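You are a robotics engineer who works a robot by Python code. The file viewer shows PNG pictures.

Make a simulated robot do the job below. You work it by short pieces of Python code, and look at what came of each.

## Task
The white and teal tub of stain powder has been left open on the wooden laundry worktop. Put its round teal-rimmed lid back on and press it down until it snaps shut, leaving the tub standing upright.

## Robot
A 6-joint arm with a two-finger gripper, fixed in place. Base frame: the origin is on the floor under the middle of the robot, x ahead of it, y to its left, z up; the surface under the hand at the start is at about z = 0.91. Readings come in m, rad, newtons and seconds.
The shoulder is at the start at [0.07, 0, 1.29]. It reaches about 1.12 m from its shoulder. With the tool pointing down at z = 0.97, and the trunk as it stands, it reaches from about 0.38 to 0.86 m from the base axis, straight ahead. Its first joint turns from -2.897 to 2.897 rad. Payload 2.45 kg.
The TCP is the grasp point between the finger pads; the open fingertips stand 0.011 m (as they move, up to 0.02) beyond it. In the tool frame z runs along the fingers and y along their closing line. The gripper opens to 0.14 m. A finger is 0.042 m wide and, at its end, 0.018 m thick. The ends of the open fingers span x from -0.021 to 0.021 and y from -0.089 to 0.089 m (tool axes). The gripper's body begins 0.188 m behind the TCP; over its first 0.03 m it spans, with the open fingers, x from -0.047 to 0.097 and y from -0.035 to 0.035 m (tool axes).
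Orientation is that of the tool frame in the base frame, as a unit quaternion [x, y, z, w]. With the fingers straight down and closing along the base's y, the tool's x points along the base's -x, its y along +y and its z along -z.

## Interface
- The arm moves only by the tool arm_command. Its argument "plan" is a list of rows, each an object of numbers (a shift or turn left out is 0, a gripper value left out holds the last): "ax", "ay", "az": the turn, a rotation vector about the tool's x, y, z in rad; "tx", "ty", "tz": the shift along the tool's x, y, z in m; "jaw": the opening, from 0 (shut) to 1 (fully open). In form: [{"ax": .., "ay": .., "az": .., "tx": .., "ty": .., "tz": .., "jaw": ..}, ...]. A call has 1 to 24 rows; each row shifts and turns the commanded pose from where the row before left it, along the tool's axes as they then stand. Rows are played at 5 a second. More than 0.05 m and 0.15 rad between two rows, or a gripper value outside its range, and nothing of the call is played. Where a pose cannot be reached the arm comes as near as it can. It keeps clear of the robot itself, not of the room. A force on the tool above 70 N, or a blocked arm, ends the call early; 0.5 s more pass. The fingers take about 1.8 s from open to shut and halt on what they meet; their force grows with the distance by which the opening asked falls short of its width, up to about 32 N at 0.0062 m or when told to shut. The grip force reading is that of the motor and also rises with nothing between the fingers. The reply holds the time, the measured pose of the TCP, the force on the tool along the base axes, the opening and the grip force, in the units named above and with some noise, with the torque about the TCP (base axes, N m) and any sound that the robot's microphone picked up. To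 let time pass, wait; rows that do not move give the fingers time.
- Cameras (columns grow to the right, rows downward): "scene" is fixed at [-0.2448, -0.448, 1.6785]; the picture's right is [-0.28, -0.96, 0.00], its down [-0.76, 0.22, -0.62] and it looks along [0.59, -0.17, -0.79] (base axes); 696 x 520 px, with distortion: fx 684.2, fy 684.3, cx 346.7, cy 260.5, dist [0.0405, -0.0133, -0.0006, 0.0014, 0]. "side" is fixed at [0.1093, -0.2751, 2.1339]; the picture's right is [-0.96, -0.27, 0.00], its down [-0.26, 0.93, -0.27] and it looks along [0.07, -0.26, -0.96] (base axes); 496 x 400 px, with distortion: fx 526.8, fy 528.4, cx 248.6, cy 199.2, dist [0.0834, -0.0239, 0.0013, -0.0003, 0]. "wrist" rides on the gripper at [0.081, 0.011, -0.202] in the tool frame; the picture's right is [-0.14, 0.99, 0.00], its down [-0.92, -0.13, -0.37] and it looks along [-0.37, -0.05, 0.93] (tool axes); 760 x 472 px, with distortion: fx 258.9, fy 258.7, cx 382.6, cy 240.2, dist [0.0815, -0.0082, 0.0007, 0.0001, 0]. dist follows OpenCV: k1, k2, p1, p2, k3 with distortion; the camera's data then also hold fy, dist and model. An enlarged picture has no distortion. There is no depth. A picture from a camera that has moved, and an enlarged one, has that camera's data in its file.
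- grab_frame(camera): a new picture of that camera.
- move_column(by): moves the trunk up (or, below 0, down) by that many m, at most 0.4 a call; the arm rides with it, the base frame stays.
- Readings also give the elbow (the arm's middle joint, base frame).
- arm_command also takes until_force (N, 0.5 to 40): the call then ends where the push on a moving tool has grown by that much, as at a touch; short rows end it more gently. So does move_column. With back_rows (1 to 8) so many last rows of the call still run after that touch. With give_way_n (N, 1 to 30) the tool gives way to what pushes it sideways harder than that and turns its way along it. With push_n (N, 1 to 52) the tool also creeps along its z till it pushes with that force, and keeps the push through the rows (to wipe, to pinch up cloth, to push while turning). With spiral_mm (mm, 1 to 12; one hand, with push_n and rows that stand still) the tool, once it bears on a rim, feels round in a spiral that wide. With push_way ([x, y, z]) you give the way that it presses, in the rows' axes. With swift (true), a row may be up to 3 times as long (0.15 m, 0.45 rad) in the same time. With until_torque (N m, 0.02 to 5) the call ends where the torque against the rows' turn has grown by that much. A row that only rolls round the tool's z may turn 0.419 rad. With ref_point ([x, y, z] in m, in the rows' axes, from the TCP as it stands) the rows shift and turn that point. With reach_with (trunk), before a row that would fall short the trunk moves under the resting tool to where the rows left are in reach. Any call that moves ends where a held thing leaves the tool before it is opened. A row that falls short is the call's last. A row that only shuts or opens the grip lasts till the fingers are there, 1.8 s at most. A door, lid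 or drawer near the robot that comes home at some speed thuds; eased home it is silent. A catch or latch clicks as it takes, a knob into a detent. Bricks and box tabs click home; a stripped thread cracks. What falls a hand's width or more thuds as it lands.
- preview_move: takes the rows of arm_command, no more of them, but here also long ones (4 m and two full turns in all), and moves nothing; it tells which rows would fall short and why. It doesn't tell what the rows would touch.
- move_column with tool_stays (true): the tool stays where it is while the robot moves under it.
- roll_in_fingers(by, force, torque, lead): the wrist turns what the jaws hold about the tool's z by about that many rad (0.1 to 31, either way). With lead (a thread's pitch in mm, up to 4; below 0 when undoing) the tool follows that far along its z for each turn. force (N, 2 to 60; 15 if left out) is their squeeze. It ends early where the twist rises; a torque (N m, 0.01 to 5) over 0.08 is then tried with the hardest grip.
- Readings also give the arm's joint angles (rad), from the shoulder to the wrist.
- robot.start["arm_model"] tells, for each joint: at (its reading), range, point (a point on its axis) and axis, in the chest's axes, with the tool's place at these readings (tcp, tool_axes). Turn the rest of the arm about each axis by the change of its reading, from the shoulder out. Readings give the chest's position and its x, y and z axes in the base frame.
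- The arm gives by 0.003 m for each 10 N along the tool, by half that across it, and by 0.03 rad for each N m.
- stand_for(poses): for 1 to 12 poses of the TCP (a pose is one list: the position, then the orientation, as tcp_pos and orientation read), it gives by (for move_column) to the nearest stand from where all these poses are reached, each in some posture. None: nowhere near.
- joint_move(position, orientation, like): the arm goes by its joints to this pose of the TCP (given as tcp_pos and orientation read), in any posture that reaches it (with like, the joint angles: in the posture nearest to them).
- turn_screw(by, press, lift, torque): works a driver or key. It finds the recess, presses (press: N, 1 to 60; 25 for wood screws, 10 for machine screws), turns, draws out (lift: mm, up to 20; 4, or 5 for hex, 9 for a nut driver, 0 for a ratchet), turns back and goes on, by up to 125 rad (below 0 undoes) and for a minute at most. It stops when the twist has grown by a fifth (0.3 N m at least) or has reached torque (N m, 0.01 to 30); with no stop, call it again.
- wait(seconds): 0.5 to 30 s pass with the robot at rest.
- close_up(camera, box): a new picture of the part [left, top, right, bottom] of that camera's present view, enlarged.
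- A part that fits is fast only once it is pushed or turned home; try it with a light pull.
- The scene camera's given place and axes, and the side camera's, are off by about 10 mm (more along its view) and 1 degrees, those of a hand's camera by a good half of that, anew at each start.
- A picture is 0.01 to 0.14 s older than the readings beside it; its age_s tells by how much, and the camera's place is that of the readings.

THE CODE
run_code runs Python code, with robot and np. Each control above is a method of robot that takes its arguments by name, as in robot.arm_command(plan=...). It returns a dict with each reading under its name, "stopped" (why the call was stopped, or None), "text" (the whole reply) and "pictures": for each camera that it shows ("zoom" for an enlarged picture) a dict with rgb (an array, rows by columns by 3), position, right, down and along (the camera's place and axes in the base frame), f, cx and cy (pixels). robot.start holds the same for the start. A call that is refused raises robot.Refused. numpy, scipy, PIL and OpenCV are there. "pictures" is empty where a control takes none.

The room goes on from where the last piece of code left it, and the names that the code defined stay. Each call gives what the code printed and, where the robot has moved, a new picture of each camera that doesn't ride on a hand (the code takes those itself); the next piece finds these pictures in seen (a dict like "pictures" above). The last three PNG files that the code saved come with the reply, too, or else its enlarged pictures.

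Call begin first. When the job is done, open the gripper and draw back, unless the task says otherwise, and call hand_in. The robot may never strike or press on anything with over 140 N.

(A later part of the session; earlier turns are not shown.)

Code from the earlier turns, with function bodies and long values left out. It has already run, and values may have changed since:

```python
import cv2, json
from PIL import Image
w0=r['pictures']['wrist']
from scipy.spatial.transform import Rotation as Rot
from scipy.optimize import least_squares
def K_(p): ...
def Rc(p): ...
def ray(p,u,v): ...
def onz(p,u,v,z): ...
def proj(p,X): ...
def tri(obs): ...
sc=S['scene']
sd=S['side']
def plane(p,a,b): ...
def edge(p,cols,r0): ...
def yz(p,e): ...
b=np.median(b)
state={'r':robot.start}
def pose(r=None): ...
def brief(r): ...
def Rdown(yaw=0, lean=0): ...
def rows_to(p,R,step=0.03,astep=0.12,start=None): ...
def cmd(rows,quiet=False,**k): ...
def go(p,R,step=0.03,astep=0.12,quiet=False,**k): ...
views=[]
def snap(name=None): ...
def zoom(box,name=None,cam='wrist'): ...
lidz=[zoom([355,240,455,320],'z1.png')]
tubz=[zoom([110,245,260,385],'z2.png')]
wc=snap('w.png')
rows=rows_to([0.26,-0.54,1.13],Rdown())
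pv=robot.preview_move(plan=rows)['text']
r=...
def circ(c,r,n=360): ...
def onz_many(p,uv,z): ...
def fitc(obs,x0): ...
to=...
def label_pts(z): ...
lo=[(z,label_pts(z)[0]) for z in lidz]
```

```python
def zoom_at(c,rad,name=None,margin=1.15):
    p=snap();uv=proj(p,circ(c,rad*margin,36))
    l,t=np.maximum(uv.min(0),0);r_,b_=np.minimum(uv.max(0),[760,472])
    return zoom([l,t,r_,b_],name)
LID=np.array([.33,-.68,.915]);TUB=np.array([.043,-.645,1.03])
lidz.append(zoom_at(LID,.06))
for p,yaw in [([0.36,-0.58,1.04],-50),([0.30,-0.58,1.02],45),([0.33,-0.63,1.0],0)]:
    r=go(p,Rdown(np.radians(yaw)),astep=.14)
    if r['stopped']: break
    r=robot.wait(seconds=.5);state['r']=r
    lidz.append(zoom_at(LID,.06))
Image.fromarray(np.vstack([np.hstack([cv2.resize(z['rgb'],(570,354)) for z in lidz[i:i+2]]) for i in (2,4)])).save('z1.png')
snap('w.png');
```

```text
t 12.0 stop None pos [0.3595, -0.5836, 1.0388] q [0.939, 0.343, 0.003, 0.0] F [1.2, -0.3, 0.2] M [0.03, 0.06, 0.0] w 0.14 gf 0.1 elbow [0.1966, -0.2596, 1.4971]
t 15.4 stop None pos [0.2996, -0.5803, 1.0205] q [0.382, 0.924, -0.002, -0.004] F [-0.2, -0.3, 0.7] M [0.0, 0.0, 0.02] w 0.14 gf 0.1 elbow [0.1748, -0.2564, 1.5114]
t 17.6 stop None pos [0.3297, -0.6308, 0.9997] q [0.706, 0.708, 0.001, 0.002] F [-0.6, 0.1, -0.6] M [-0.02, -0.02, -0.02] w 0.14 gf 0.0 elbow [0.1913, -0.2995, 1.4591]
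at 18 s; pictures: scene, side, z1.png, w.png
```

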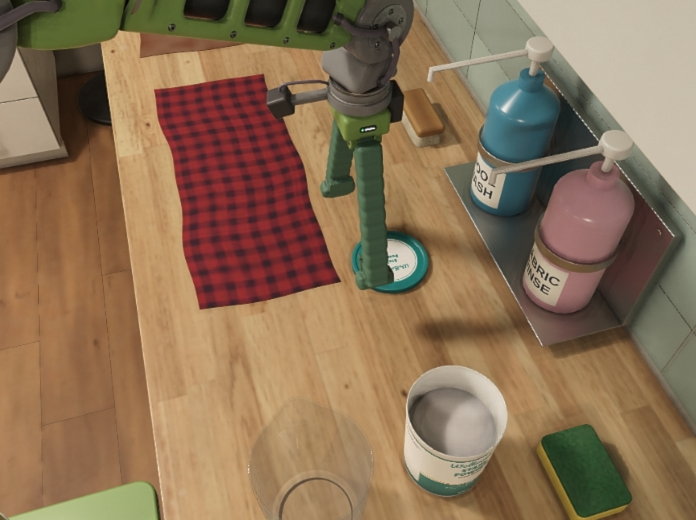

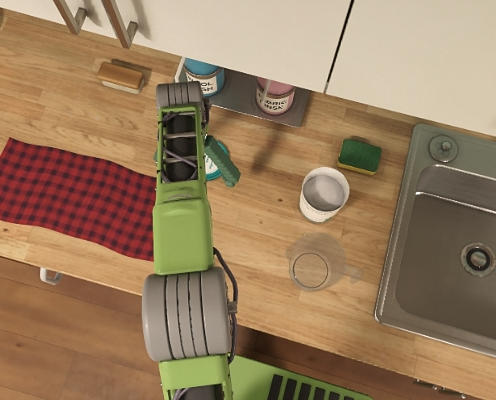

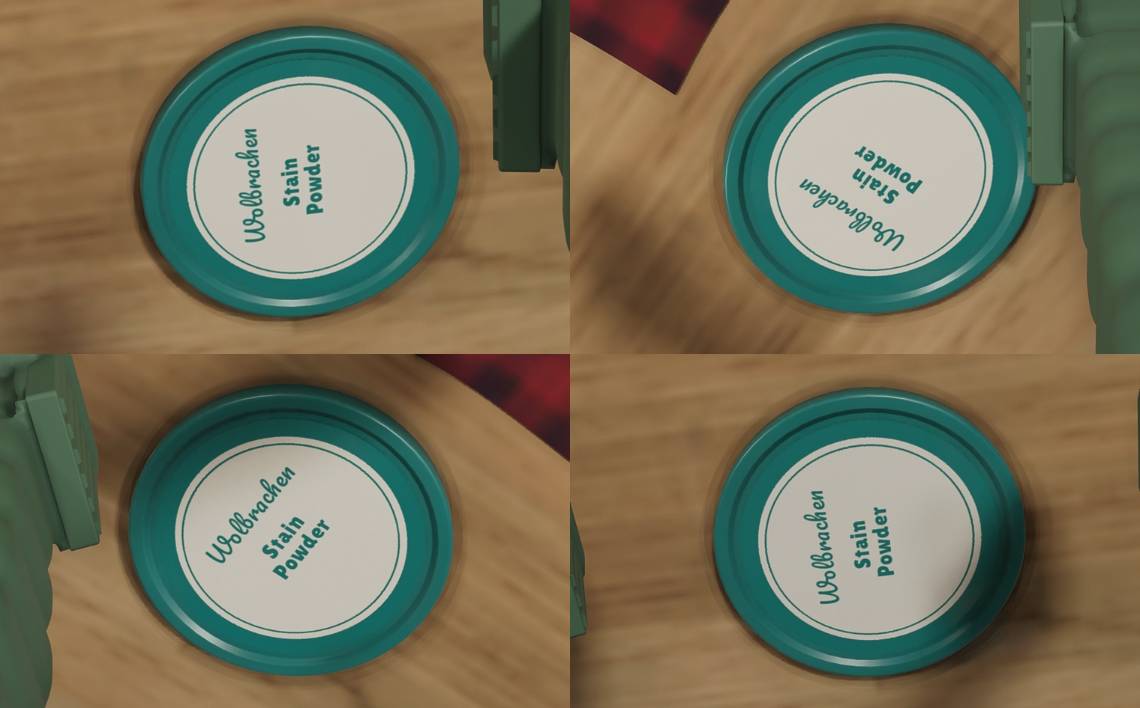

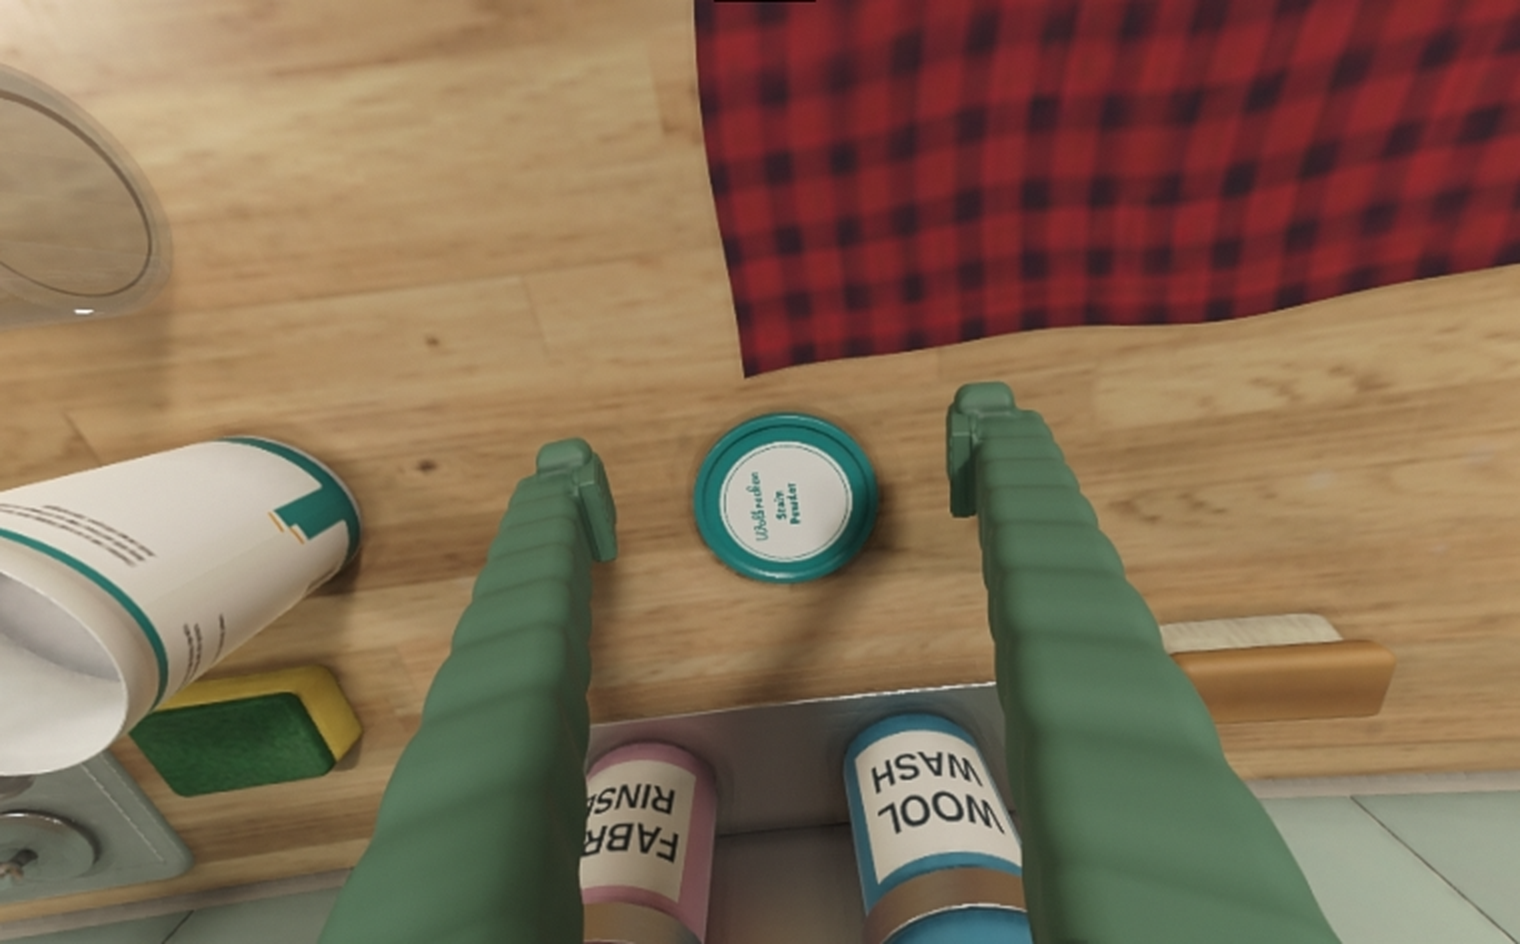

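```python
def corr(p,e,dp=None):
    # e: camera shift (tool frame) and rotation (tool frame); dp: per-view pose noise
    R=p['R'];q=dict(p)
    dR=R*Rot.from_rotvec(e[3:6])*R.inv()
    pos=p['position']+R.apply(e[:3])
    if dp is not None:
        d2=Rot.from_rotvec(dp[3:]);dR=d2*dR;pos=p['tcp']+d2.apply(pos-p['tcp'])+dp[:3]
    q['position']=pos
    for k in('right','down','along'): q[k]=dR.apply(np.array(p[k]))
    return q
lo=[(z,label_pts(z)[0]) for z in lidz]
print(fitc(lo,[.32,-.68,.92,.035]))
for z,uv in lo:
    P=onz_many(z,uv,.915);s=least_squares(lambda x:np.linalg.norm(P[:,:2]-x[:2],axis=1)-x[2],[.33,-.68,.04]);print(s.x.round(4),np.std(s.fun).round(5))
def f(x):
    e=x[4:10];out=[]
    for i,(z,uv) in enumerate(lo):
        dp=x[10+6*i:16+6*i]
        out.append((np.linalg.norm(onz_many(corr(z,e,dp),uv,x[2])[:,:2]-x[:2],axis=1)-x[3])/.0002*np.sqrt(20/len(uv)))
        out.append(dp/np.array([.0005]*3+[.002]*3))
    out.append(e/np.array([.004]*3+[.008]*3))
    return np.concatenate(out)
s=least_squares(f,np.r_[.33,-.68,.915,.039,np.zeros(6+6*len(lo))],x_scale=.001)
sig=np.sqrt(np.diag(np.linalg.inv(s.jac.T@s.jac)))
print(s.x[:10].round(4),sig[:10].round(4),s.cost);print(s.x[10:].reshape(-1,6).round(4))
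E=s.x[4:10]
```

```text
(array([ 0.33610204, -0.68513275,  0.90322386,  0.04085588]), np.float64(2.08524815354936))
[ 0.337  -0.6792  0.0396] 9e-05
[ 0.3364 -0.6748  0.039 ] 0.00011
[ 0.3356 -0.678   0.0395] 0.0001
[ 0.3378 -0.6854  0.0396] 0.0001
[ 0.331  -0.6775  0.0396] 0.00012
[ 0.335  -0.6795  0.0398] 0.00011
[ 0.3303 -0.6835  0.9181  0.0392 -0.0041 -0.0038  0.0021  0.0036 -0.0068
  0.0027] [0.0006 0.0006 0.0014 0.0001 0.0008 0.0009 0.0013 0.002  0.002  0.0032] 15.727124575863012
[[-0.0005 -0.0001 -0.0001  0.0008  0.0009 -0.0011]
 [-0.0001 -0.      0.     -0.      0.0005 -0.0003]
 [ 0.0005 -0.0001  0.0002 -0.0008 -0.0021  0.0012]
 [-0.0001  0.0002  0.0003 -0.0004  0.0006 -0.0003]
 [-0.0002  0.0001  0.     -0.0004  0.0005 -0.0002]
 [ 0.0003 -0.0001 -0.0004  0.0004 -0.0001  0.0002]]
at 18 s; pictures: none, as the robot has not moved
```

```python
v=[p for p in views if abs(p['tcp'][0]-.2585)<.002][0];vc=corr(v,E)
print('jug base',onz(vc,226,171.5,.915))
obs=[(vc,np.array([(230,257),(145,320),(340,488),(175,400),(250,465)])/2),(sc,[(248,467),(373,462),(262,430),(356,425)])]
print(fitc(obs,[.02,-.49,1.05,.06]))
print(fitc([(corr(z,E),uv) for z,uv in to],[.04,-.655,1.02,.05]))
for z in (.915,.92,.925):
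    P=onz_many(corr(lidz[-1],E),label_pts(lidz[-1])[1],z);s_=least_squares(lambda x:np.linalg.norm(P[:,:2]-x[:2],axis=1)-x[2],[.33,-.68,.04]);print(z,s_.x.round(4))
print('knot',tri([(corr(views[-1],E),213.7,233),(vc,320,248),(corr(wc,E),288,81.5)]))
print('cloth corner',tri([(corr(views[-1],E),372.3,188.7),(vc,425.3,219),(corr(wc,E),386.3,50),(corr(views[0],E),391,238)]))
```

```text
jug base [ 0.01960163 -0.48688596  0.915     ]
(array([ 0.00815964, -0.48676721,  1.04722554,  0.05825794]), np.float64(2.013373513304687))
(array([ 0.03573943, -0.65116192,  1.03235396,  0.05178638]), np.float64(0.8030052659609697))
0.915 [ 0.3297 -0.6846  0.0554]
0.92 [ 0.3299 -0.6823  0.0544]
0.925 [ 0.33   -0.68    0.0535]
knot [ 0.12785796 -0.63400962  0.90972838]
cloth corner [ 0.31737914 -0.60706242  0.90946706]
at 18 s; pictures: none, as the robot has not moved
```

```python
TUB=np.array([.038,-.650,1.032])
r=go([0.24,-0.60,1.075],Rdown())
tz=[]
for p,yaw in [([0.075,-0.60,1.08],-20),([0.035,-0.61,1.08],0),([0.036,-0.651,1.062],0)]:
    r=go(p,Rdown(np.radians(yaw)),step=.025)
    if r['stopped']: break
    r=robot.wait(seconds=.5);state['r']=r
    tz.append(zoom_at(TUB,.06,'z%d.png'%len(tz)))
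print(r['chest position'])
```

```text
t 19.5 stop None pos [0.241, -0.6007, 1.0735] q [0.706, 0.708, -0.001, 0.002] F [0.1, 0.2, -0.1] M [0.06, 0.02, -0.04] w 0.14 gf 0.0 elbow [0.1422, -0.2489, 1.5238]
t 21.4 stop None pos [0.0753, -0.5997, 1.0818] q [0.82, 0.573, 0.001, -0.001] F [0.1, 0.6, -0.3] M [-0.02, 0.09, -0.03] w 0.14 gf 0.0 elbow [0.071, -0.2395, 1.5386]
t 23.2 stop None pos [0.0352, -0.6074, 1.0805] q [0.708, 0.706, -0.001, 0.001] F [-0.1, -0.3, 0.5] M [-0.02, -0.01, -0.02] w 0.14 gf 0.1 elbow [0.0545, -0.2433, 1.5324]
t 24.6 stop None pos [0.0363, -0.6515, 1.0602] q [0.705, 0.709, 0.003, -0.001] F [0.3, 0.4, -0.6] M [-0.03, -0.03, -0.01] w 0.14 gf 0.0 elbow [0.0574, -0.2883, 1.4993]
[0.0404, -0.0001, 1.1951]
at 25 s; pictures: scene, side, z0.png, z1.png, z2.png
```

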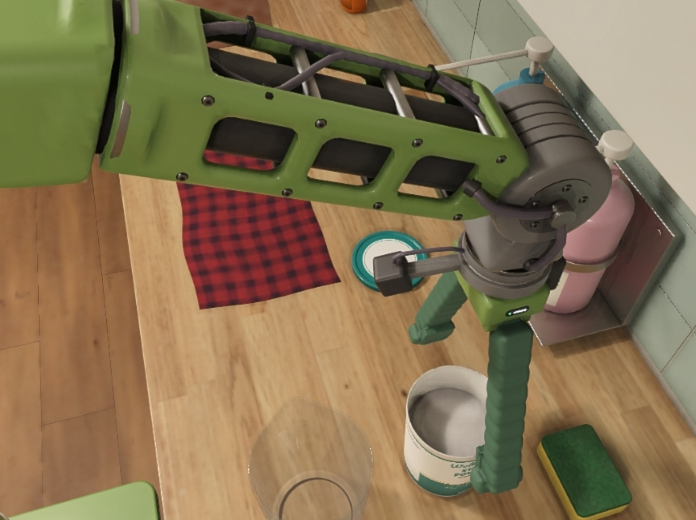

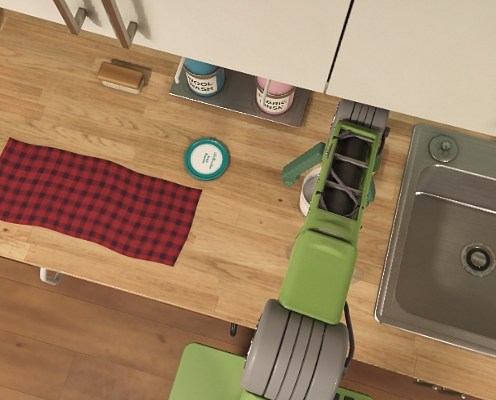

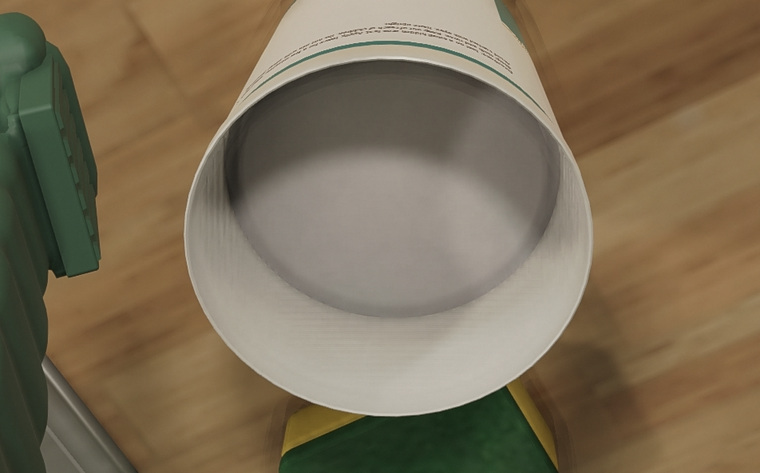

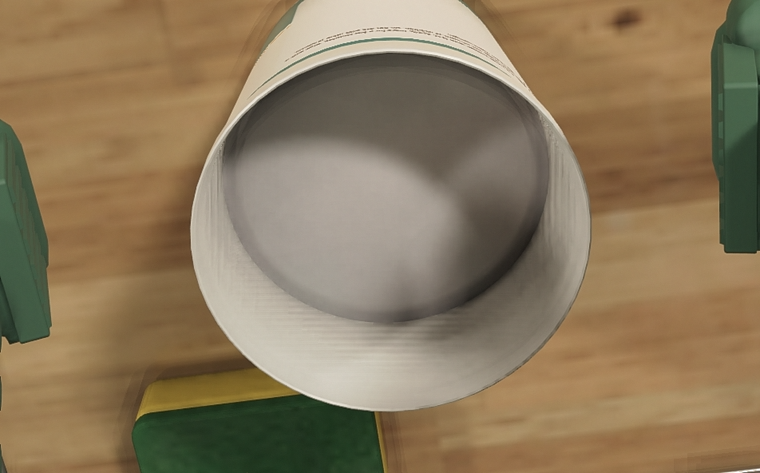

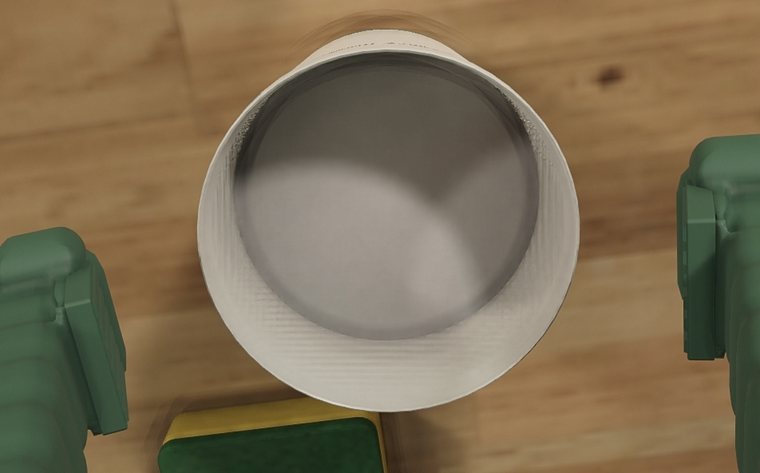

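```python
from scipy.ndimage import map_coordinates, gaussian_filter
def rim_pts(z,c,r,E,w=.004):
    q=corr(z,E);im=z['rgb'].astype(float)
    g=gaussian_filter(im[...,2],.7)
    out=[]
    for t in np.linspace(0,2*np.pi,120,endpoint=False):
        rr=np.linspace(r-w,r+w,81);P=np.array(c)+np.c_[rr*np.cos(t),rr*np.sin(t),0*rr]
        uv=proj(q,P)
        if uv.min()<2 or uv[:,0].max()>g.shape[1]-3 or uv[:,1].max()>g.shape[0]-3: continue
        s=map_coordinates(g,[uv[:,1],uv[:,0]],order=1);d=np.gradient(s)
        i=np.argmin(d)
        col=im[int(uv[min(i+12,80),1]),int(uv[min(i+12,80),0])]
        if d[i]<-4 and col[2]/max(col[0],1)<.7: out.append(uv[i])
        elif col[2]/max(col[0],1)>=.7:
            j=np.argmax(d)   # near side: inner edge of the bright rim, push out by wall thickness
            if d[j]>5: out.append(uv[min(j+9,80)])
    return np.array(out)
tall=tubz+tz
to2=[(z,rim_pts(z,[.0365,-.651,1.0324],.0518,E)) for z in tall]
x,sd_=fitc([(corr(z,E),uv) for z,uv in to2],[.04,-.655,1.03,.05]);print(x,sd_)
to2=[(z,rim_pts(z,x[:3],x[3],E,.004)) for z in tall]
def f(x):
    e=x[4:10];out=[]
    for i,(z,uv) in enumerate(lo+to2):
        c=x[:4] if i<len(lo) else x[10:14]
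        dp=x[14+6*i:20+6*i]
        res=(np.linalg.norm(onz_many(corr(z,e,dp),uv,c[2])[:,:2]-c[:2],axis=1)-c[3])/.0003
        res=np.sign(res)*np.sqrt(2*(np.sqrt(1+res**2)-1))
        out.append(res*np.sqrt(20/len(uv)))
        out.append(dp/np.array([.0005]*3+[.002]*3))
    out.append(e/np.array([.004]*3+[.008]*3))
    return np.concatenate(out)
s=least_squares(f,np.r_[.33,-.6835,.918,.0392,E,x,np.zeros(6*len(lo+to2))],x_scale=.001)
sig=np.sqrt(np.diag(np.linalg.inv(s.jac.T@s.jac)))
print(s.x[:14].round(4),sig[:14].round(4),s.cost);print(s.x[14:].reshape(-1,6).round(4))
E=s.x[4:10];LIDF=s.x[:4];TUBF=s.x[10:14]
ims=[]
for z,uv in to2[1:]:
    im=z['rgb'].copy()
    for u in uv: cv2.circle(im,tuple(int(round(a)) for a in u),2,(255,0,0),-1)
    for u in proj(corr(z,E),circ(TUBF[:3],TUBF[3],60)): cv2.circle(im,tuple(int(round(a)) for a in u),1,(0,0,255),-1)
    ims.append(im)
Image.fromarray(np.vstack([np.hstack(ims[:2]),np.hstack(ims[2:])])).save('z1.png')
```

```text
[ 0.03613145 -0.64996762  1.03328852  0.05196265] 0.8415163249897956
[ 0.3303 -0.6835  0.9184  0.0393 -0.0037 -0.0038  0.0017  0.0035 -0.0077
  0.0027  0.0361 -0.6497  1.0342  0.052 ] [0.0005 0.0006 0.0015 0.0001 0.0008 0.0008 0.001  0.0016 0.0019 0.002
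 0.0006 0.0007 0.0011 0.0001] 133.54805698803227
[[-0.0004  0.     -0.0001  0.0007  0.0011 -0.001 ]
 [-0.0001 -0.      0.0001 -0.0002  0.0005 -0.0003]
 [ 0.0005 -0.      0.0002 -0.0006 -0.002   0.0011]
 [-0.0001  0.0001  0.0002 -0.0002  0.0005 -0.0003]
 [-0.0001  0.     -0.     -0.0001  0.0003 -0.0002]
 [ 0.0003 -0.0001 -0.0003  0.0004 -0.0003  0.0002]
 [-0.0002 -0.      0.     -0.0006  0.0008 -0.0003]
 [-0.0001  0.      0.0001 -0.0009  0.0005 -0.0005]
 [ 0.0004  0.0002 -0.0003  0.0006 -0.0012  0.0002]
 [-0.0001 -0.0001  0.0003 -0.0003 -0.0002 -0.0001]
 [-0.     -0.0001 -0.      0.0006 -0.0001  0.    ]]
at 25 s; pictures: z1.png
```

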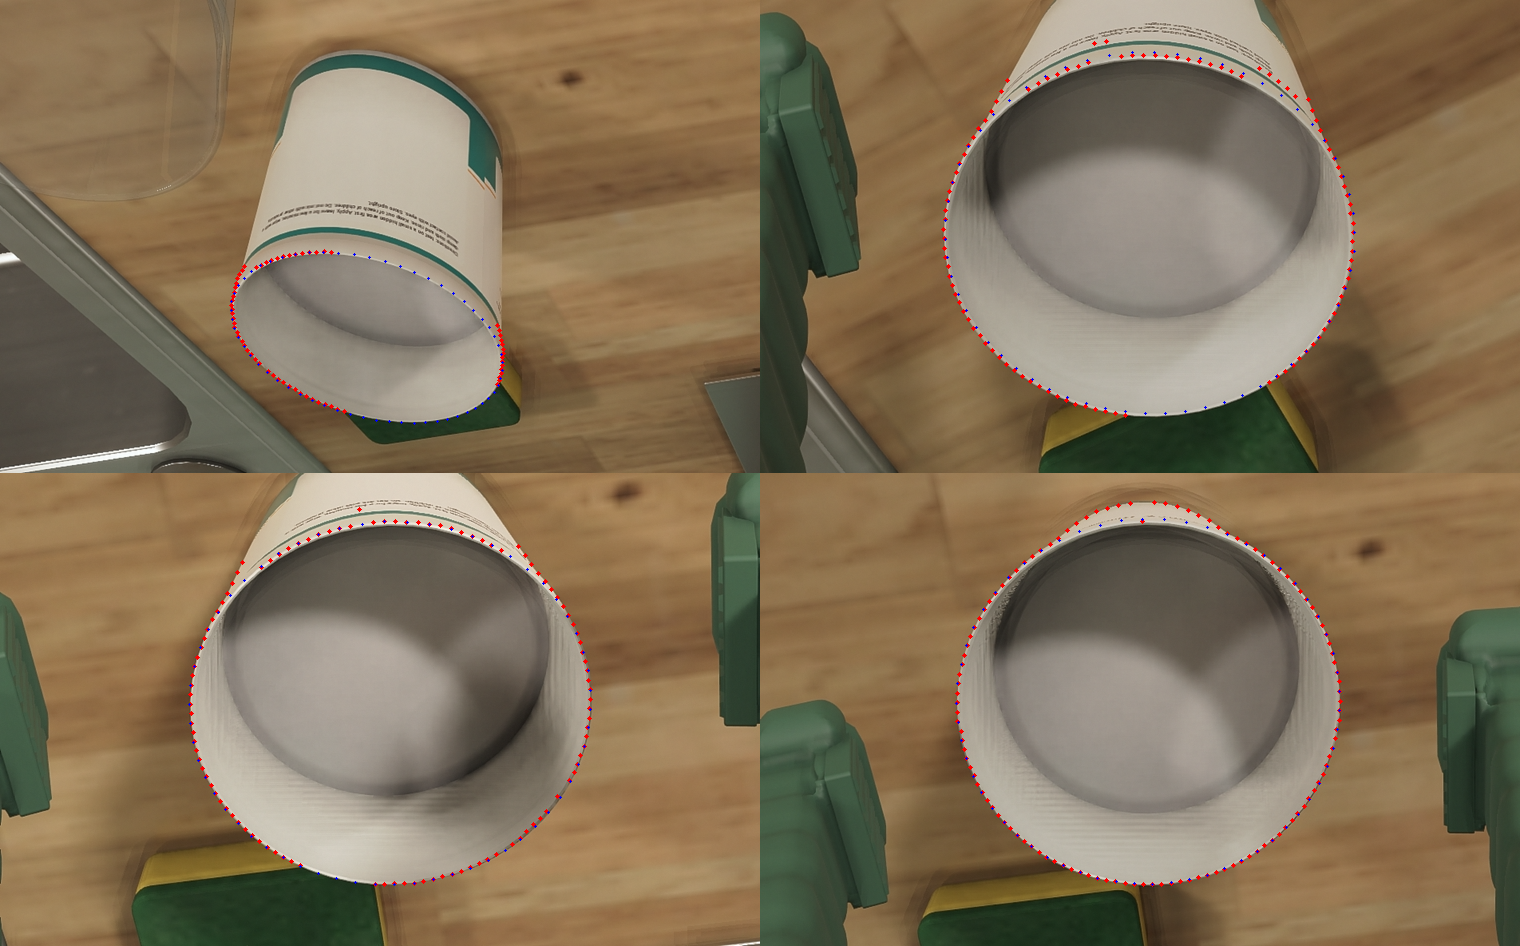

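```python
for p in ([0.10,-0.63,1.07],[0.28,-0.62,1.05],[0.33,-0.64,0.97],[0.3303,-0.6835,0.95]):
    r=go(p,Rdown(),step=.025)
    if r['stopped']: break
r=cmd([{'jaw':0.122/0.14},{},{}])
z=zoom_at(LIDF[:3],.085,'z1.png')
def lidfit(z,rad=None,zz=None):
    q=corr(z,E);uv=label_pts(z)[0]
    if zz is None:
        s=least_squares(lambda x:(np.linalg.norm(onz_many(q,uv,x[2])[:,:2]-x[:2],axis=1)-LIDF[3])*1000,np.r_[z['tcp'][:2],z['tcp'][2]-.01],loss='soft_l1',f_scale=.2,x_scale=.001)
    else:
        s=least_squares(lambda x:(np.linalg.norm(onz_many(q,uv,zz)[:,:2]-x[:2],axis=1)-x[2])*1000,np.r_[z['tcp'][:2],.04],loss='soft_l1',f_scale=.2,x_scale=.001)
    return s.x,np.std(s.fun)
print(lidfit(z),lidfit(z,zz=LIDF[2]))
zoom([300,40,480,300],'z2.png',cam='scene');
```

```text
t 26.1 stop None pos [0.0999, -0.6291, 1.0707] q [0.705, 0.709, -0.002, 0.0] F [0.0, 0.0, -0.1] M [0.02, -0.04, 0.02] w 0.14 gf 0.2 elbow [0.0812, -0.2642, 1.5159]
t 28.1 stop None pos [0.2813, -0.624, 1.0493] q [0.708, 0.706, -0.002, -0.003] F [0.0, 0.0, 0.3] M [-0.02, -0.03, 0.01] w 0.14 gf 0.0 elbow [0.1666, -0.2794, 1.4904]
t 29.3 stop None pos [0.3311, -0.6375, 0.9702] q [0.709, 0.705, 0.0, 0.0] F [-0.1, 0.1, 0.4] M [-0.02, 0.0, 0.03] w 0.14 gf 0.0 elbow [0.1975, -0.3141, 1.4445]
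t 30.3 stop None pos [0.3287, -0.682, 0.9504] q [0.706, 0.708, 0.002, 0.001] F [0.5, 0.0, -0.3] M [-0.01, -0.02, -0.02] w 0.14 gf 0.0 elbow [0.1979, -0.3411, 1.3978]
t 31.5 stop None pos [0.3288, -0.6822, 0.9501] q [0.706, 0.708, 0.002, 0.001] F [0.7, -0.6, -1.0] M [-0.03, 0.0, -0.03] w 0.1219 gf 0.1 elbow [0.1979, -0.3411, 1.3978]
(array([ 0.33066775, -0.68410633,  0.918606  ]), np.float64(0.10904523999827918)) (array([ 0.33066159, -0.68419239,  0.03929856]), np.float64(0.10916527114495142))
at 32 s; pictures: scene, side, z1.png, z2.png
```

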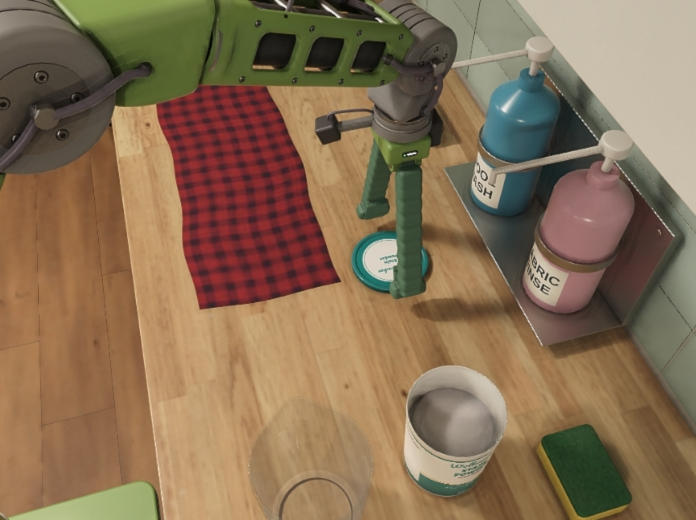

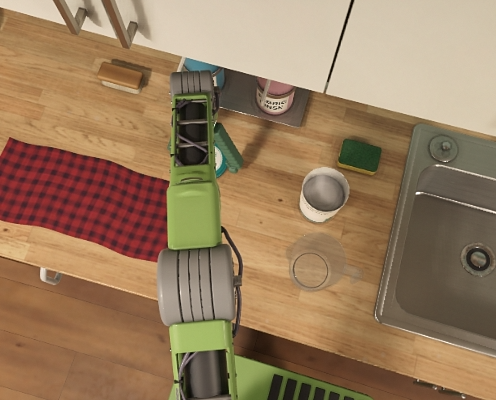

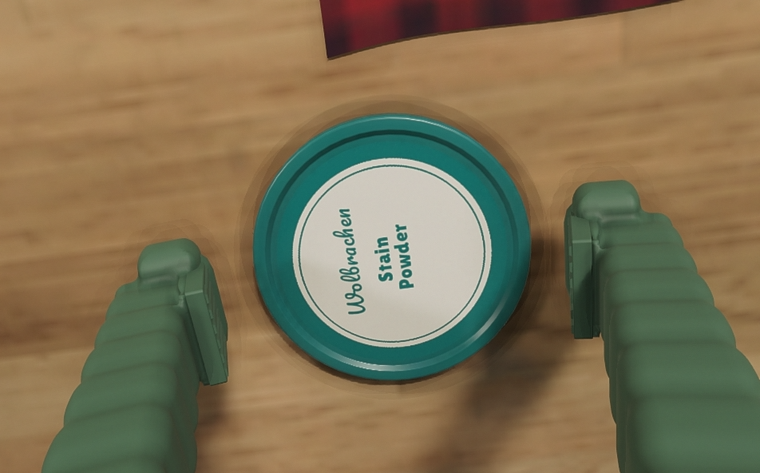

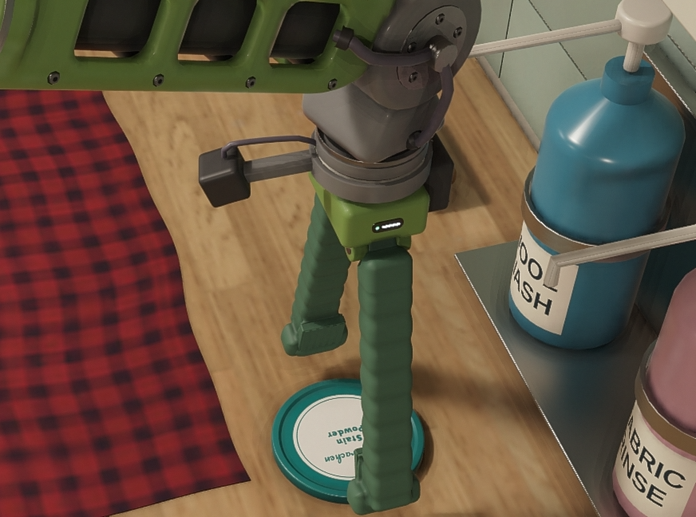

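```python
r=go([0.3305,-0.6838,0.936],Rdown(),step=.005)
r=go([0.3305,-0.6838,0.918],Rdown(),step=.002,until_force=3)
r=robot.wait(seconds=.6);state['r']=r;brief(r)
z=zoom_at(LIDF[:3],.075,'z1.png');print(lidfit(z))
zoom([335,215,445,325],'z2.png',cam='scene');
```

```text
t 32.6 stop None pos [0.3303, -0.6847, 0.9376] q [0.706, 0.708, 0.002, 0.001] F [-0.3, -0.2, 0.1] M [0.0, -0.02, 0.01] w 0.1219 gf 0.0 elbow [0.2018, -0.3471, 1.3925]
t 34.8 stop stopped in row 9: the force on the tool changed by as much as was asked; the commanded pose now lies on the row's line, as far along as the tool got pos [0.3313, -0.6848, 0.9244] q [0.707, 0.707, 0.0, 0.0] F [-0.6, 0.0, 0.3] M [0.0, 0.04, 0.01] w 0.1219 gf 0.0 elbow [0.203, -0.3487, 1.3823]
t 35.4 stop None pos [0.3313, -0.6848, 0.9245] q [0.707, 0.707, 0.0, 0.0] F [-0.3, -0.6, -0.3] M [-0.01, 0.05, -0.02] w 0.1219 gf 0.1 elbow [0.203, -0.3487, 1.3823]
(array([ 0.32894553, -0.68403368,  0.91864069]), np.float64(0.10649896014487249))
at 35 s; pictures: scene, side, z1.png, z2.png
```

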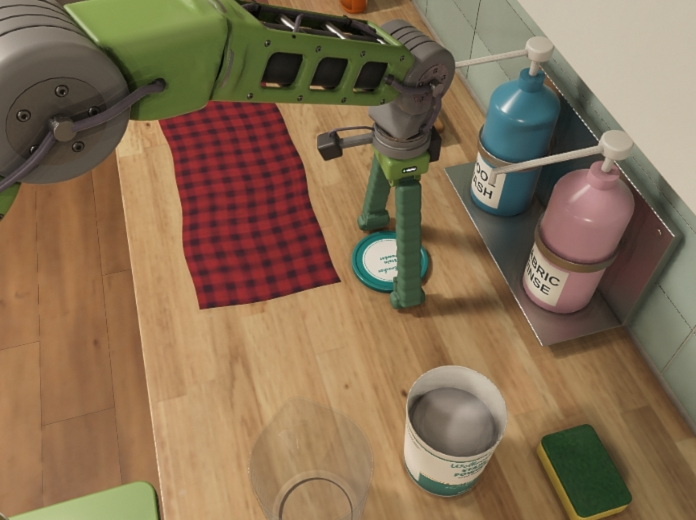

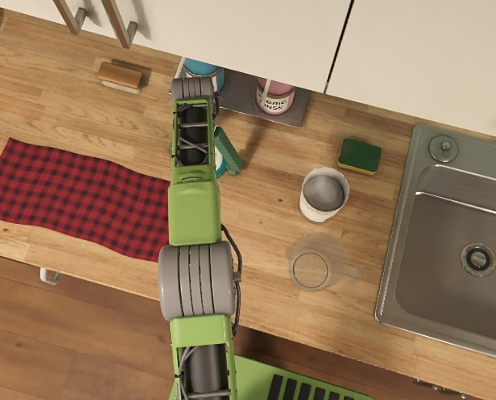

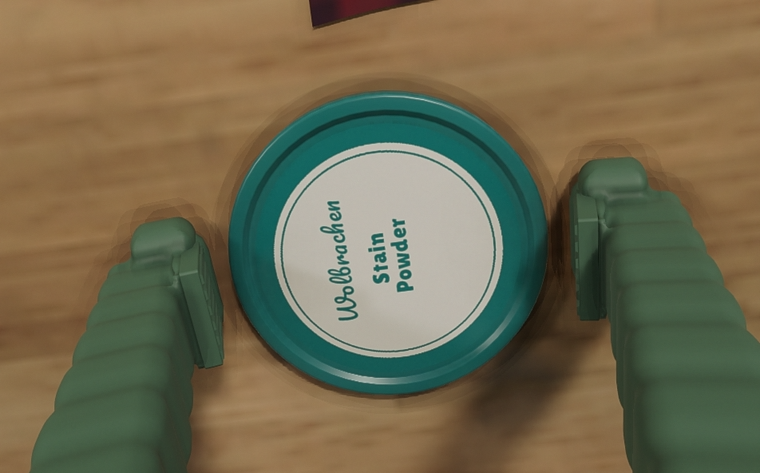

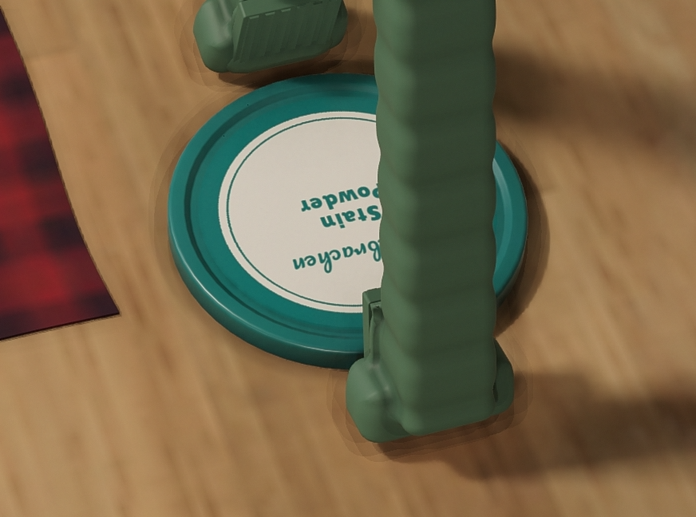

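```python
r=go([0.3298,-0.6843,0.9252],Rdown())
r=cmd([{'jaw':0.114/0.14},{},{}])
r=cmd([{'jaw':0.105/0.14},{},{},{}])
z=zoom_at(LIDF[:3],.075,'z1.png');print(lidfit(z))
zoom([335,215,445,325],'z2.png',cam='scene');
```

```text
t 35.9 stop None pos [0.3282, -0.6844, 0.9256] q [0.707, 0.707, 0.001, 0.001] F [-0.2, 0.2, 0.0] M [0.02, -0.02, 0.01] w 0.1219 gf 0.1 elbow [0.201, -0.3487, 1.3835]
t 37.0 stop None pos [0.3283, -0.6844, 0.9255] q [0.707, 0.707, 0.001, 0.001] F [0.0, -0.1, 0.1] M [0.01, -0.02, -0.01] w 0.1139 gf 0.1 elbow [0.201, -0.3487, 1.3835]
t 38.4 stop None pos [0.3286, -0.6854, 0.9321] q [0.705, 0.709, 0.003, 0.005] F [-0.4, 1.2, 12.2] M [0.01, -0.09, 0.01] w 0.1051 gf 0.7 elbow [0.1978, -0.3476, 1.3896]
(array([ 0.33048732, -0.68422152,  0.91859344]), np.float64(0.10834795322622838))
at 38 s; pictures: scene, side, z1.png, z2.png
```

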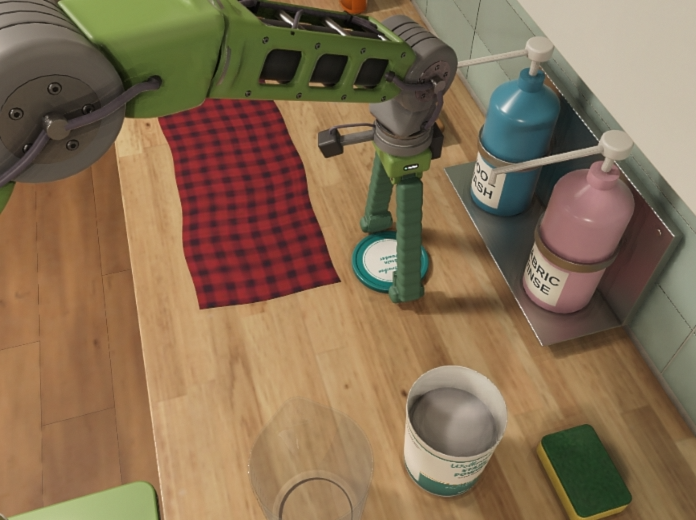

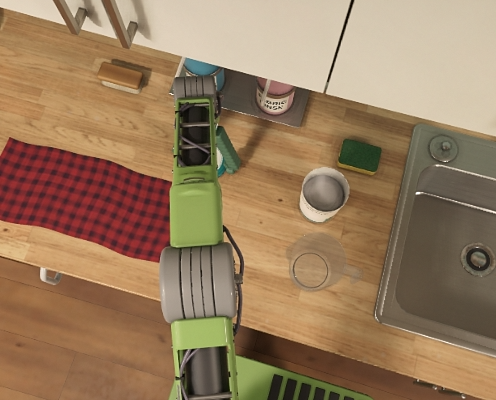

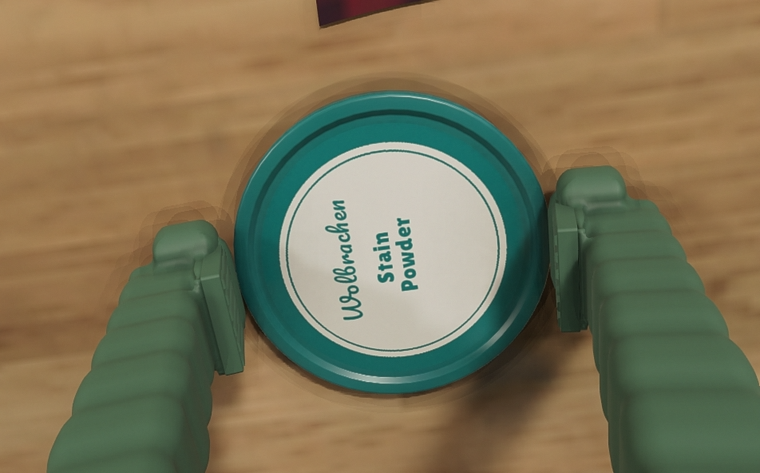

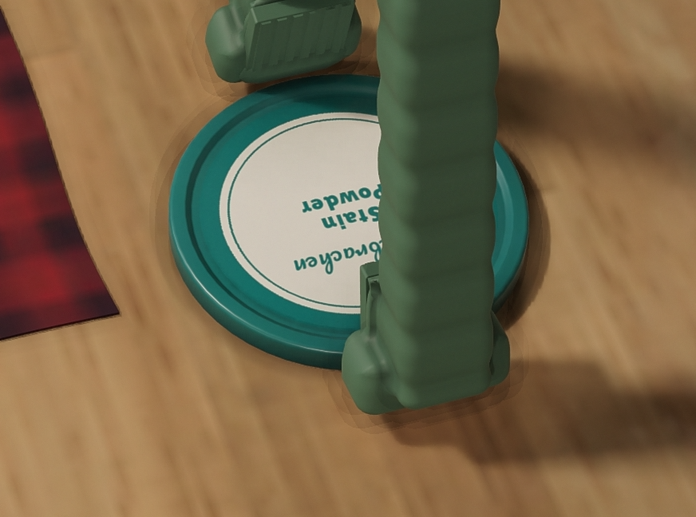

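```python
r=robot.wait(seconds=.6);state['r']=r;print(r['text'])
zoom([290,205,350,290],'z0.png');zoom([440,185,510,270],'z1.png')
zoom([360,205,410,255],'z2.png',cam='scene');
```

```text
time_s: 39.0
tcp_pos: [0.3286, -0.6854, 0.9322]
orientation: [0.706, 0.709, 0.003, 0.005]
contact_force: [-1.2, 2.5, 12.8]
mean force: [-0.8, 1.96, 12.6]
moment: [0.0, -0.12, 0.01]
gripper_width: 0.1051
gripper_force: 0.6
joint angles: [1.211, 0.995, 0.0, 1.044, 0.007, 1.098, 0.353]
elbow: [0.1978, -0.3476, 1.3896]
trunk travel left (down, up): [-0.005, 0.225]
chest position: [0.0391, 0.0012, 1.1957]
chest axes: [[1.0, 0.0, 0.0004], [0.0, 1.0, -0.0008], [-0.0004, 0.0008, 1.0]]
at 39 s; pictures: scene, side, z0.png, z1.png, z2.png
```

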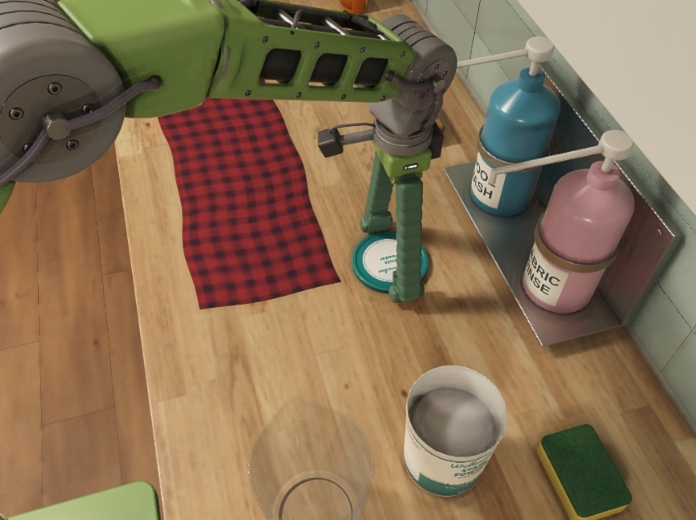

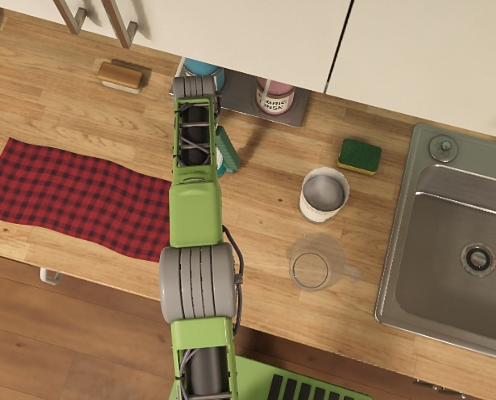

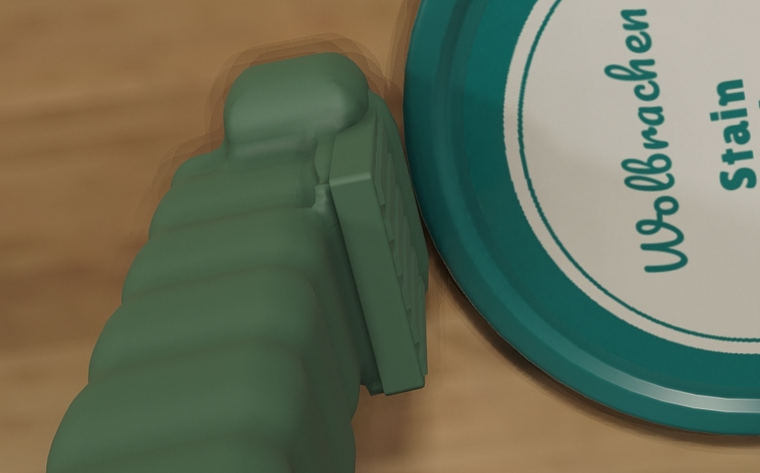

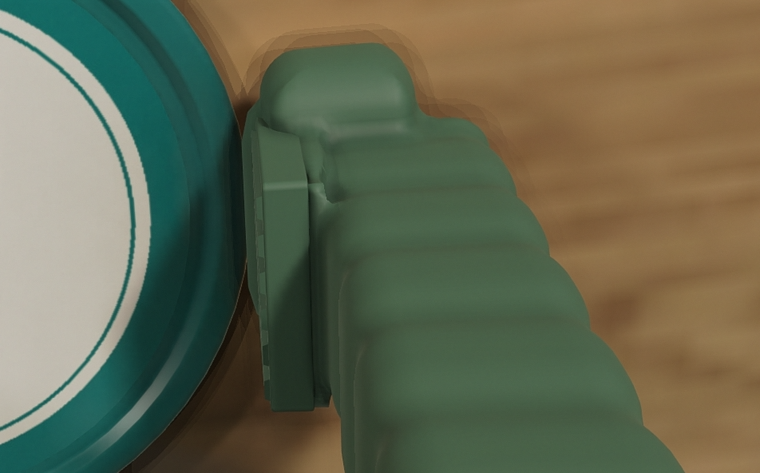

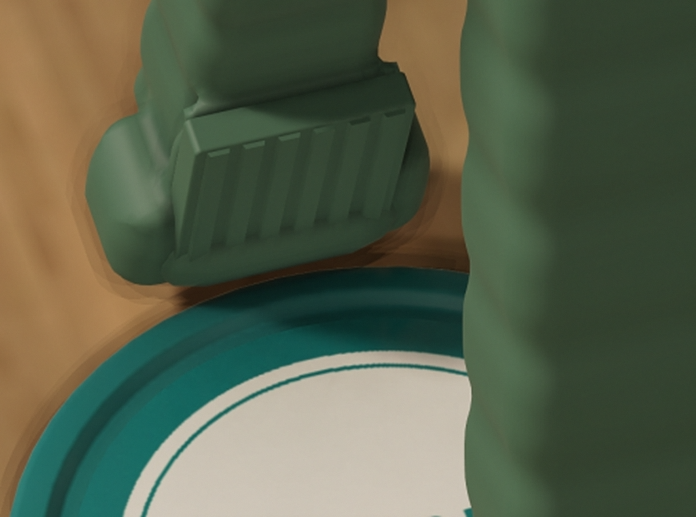

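```python
def st(r): print('w',r['gripper_width'],'gf',r['gripper_force'],'pos',r['tcp_pos'],'F',r.get('mean force',r['contact_force']),'M',r['moment'],r['stopped'])
for w in (0.1082,0.1114,0.1146,0.118,0.1135,0.1103,0.1071):
    r=cmd([{'jaw':w/0.14},{},{},{}],quiet=True);print(w,end=' ');st(r)
z=zoom_at(LIDF[:3],.075,'z1.png');print(lidfit(z))
zoom([360,205,410,255],'z2.png',cam='scene');
```

```text
0.1082 w 0.1083 gf 0.2 pos [0.3296, -0.6857, 0.9346] F [0.01, 0.13, 0.22] M [0.03, -0.02, 0.01] None
0.1114 w 0.1105 gf 0.0 pos [0.3296, -0.6857, 0.9346] F [-0.31, 0.25, -0.22] M [-0.01, -0.02, 0.03] None
0.1146 w 0.1147 gf 0.1 pos [0.3296, -0.6858, 0.9347] F [0.07, 0.07, 0.19] M [0.02, 0.02, 0.02] None
0.118 w 0.1178 gf 0.1 pos [0.3296, -0.6858, 0.9347] F [0.16, -0.3, 0.0] M [0.02, 0.01, 0.02] None
0.1135 w 0.1139 gf 0.0 pos [0.3296, -0.6858, 0.9347] F [0.17, 0.03, -0.05] M [-0.02, 0.0, 0.01] None
0.1103 w 0.1098 gf 0.0 pos [0.3296, -0.6858, 0.9347] F [0.15, -0.34, -0.06] M [0.0, 0.01, -0.03] None
0.1071 w 0.1066 gf 0.1 pos [0.3297, -0.6858, 0.9347] F [-0.35, -0.08, 0.22] M [0.0, 0.0, 0.02] None
(array([ 0.32951207, -0.68462671,  0.91879831]), np.float64(0.09936297403469854))
at 47 s; pictures: scene, side, z1.png, z2.png
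```

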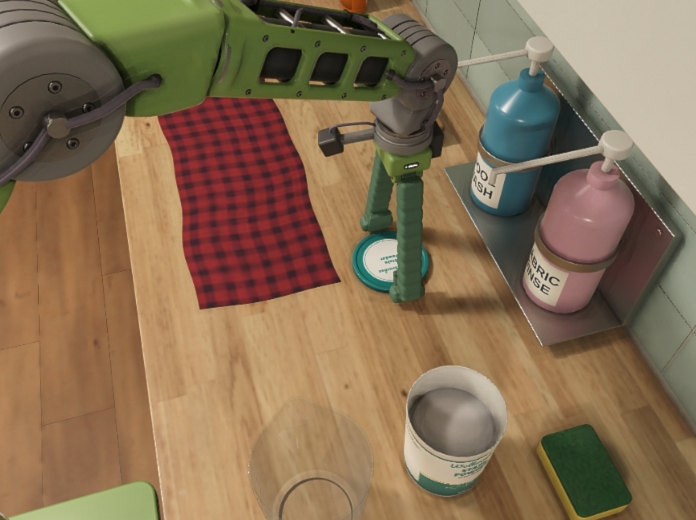

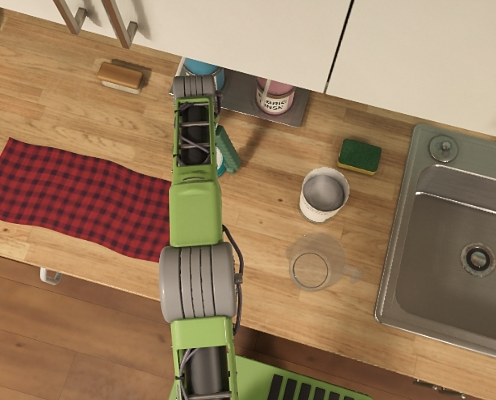

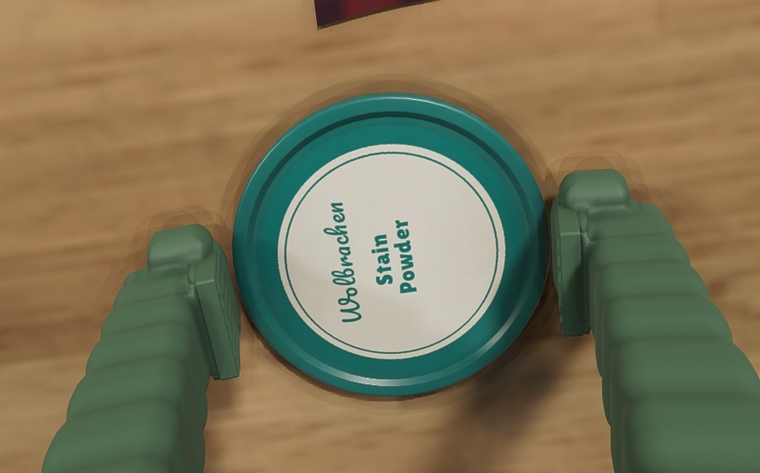

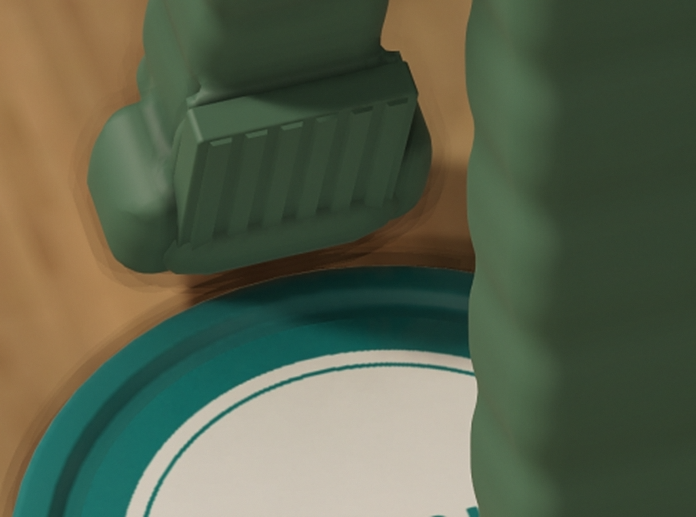

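```python
def probe(w,zmin=0.921):
    cmd([{'jaw':w/0.14},{}],quiet=True)
    p,R=pose();n=int(np.ceil((p[2]-zmin)/.001))
    r=cmd([{'tz':.001}]*min(n,24),quiet=True,until_force=3)
    print(w,r['stopped'] and r['stopped'][:20],end=' ');r['stopped']=None;st(r)
for w in (0.104,0.1072,0.1104,0.1136):
    probe(w)
    r=go([0.3298,-0.6843,0.936],Rdown(),quiet=True)
st(r)
```

```text
0.104 stopped in row 2: th w 0.1039 gf 0.0 pos [0.3285, -0.684, 0.9326] F [-0.4, -0.5, 1.4] M [-0.01, -0.02, -0.01] None
0.1072 stopped in row 8: th w 0.1069 gf 0.1 pos [0.3306, -0.6855, 0.9316] F [-0.3, 0.1, 0.3] M [0.0, 0.03, -0.03] None
0.1104 stopped in row 8: th w 0.11 gf 0.1 pos [0.3286, -0.6848, 0.9314] F [0.8, 0.4, 0.0] M [-0.02, -0.06, 0.02] None
0.1136 stopped in row 12: t w 0.1139 gf 0.6 pos [0.3308, -0.6834, 0.9238] F [1.2, -1.0, 0.3] M [0.0, 0.07, 0.01] None
w 0.1139 gf 0.1 pos [0.33, -0.685, 0.9361] F [0.5, -0.5, 0.5] M [0.02, 0.01, 0.05] None
at 61 s; pictures: scene, side
```

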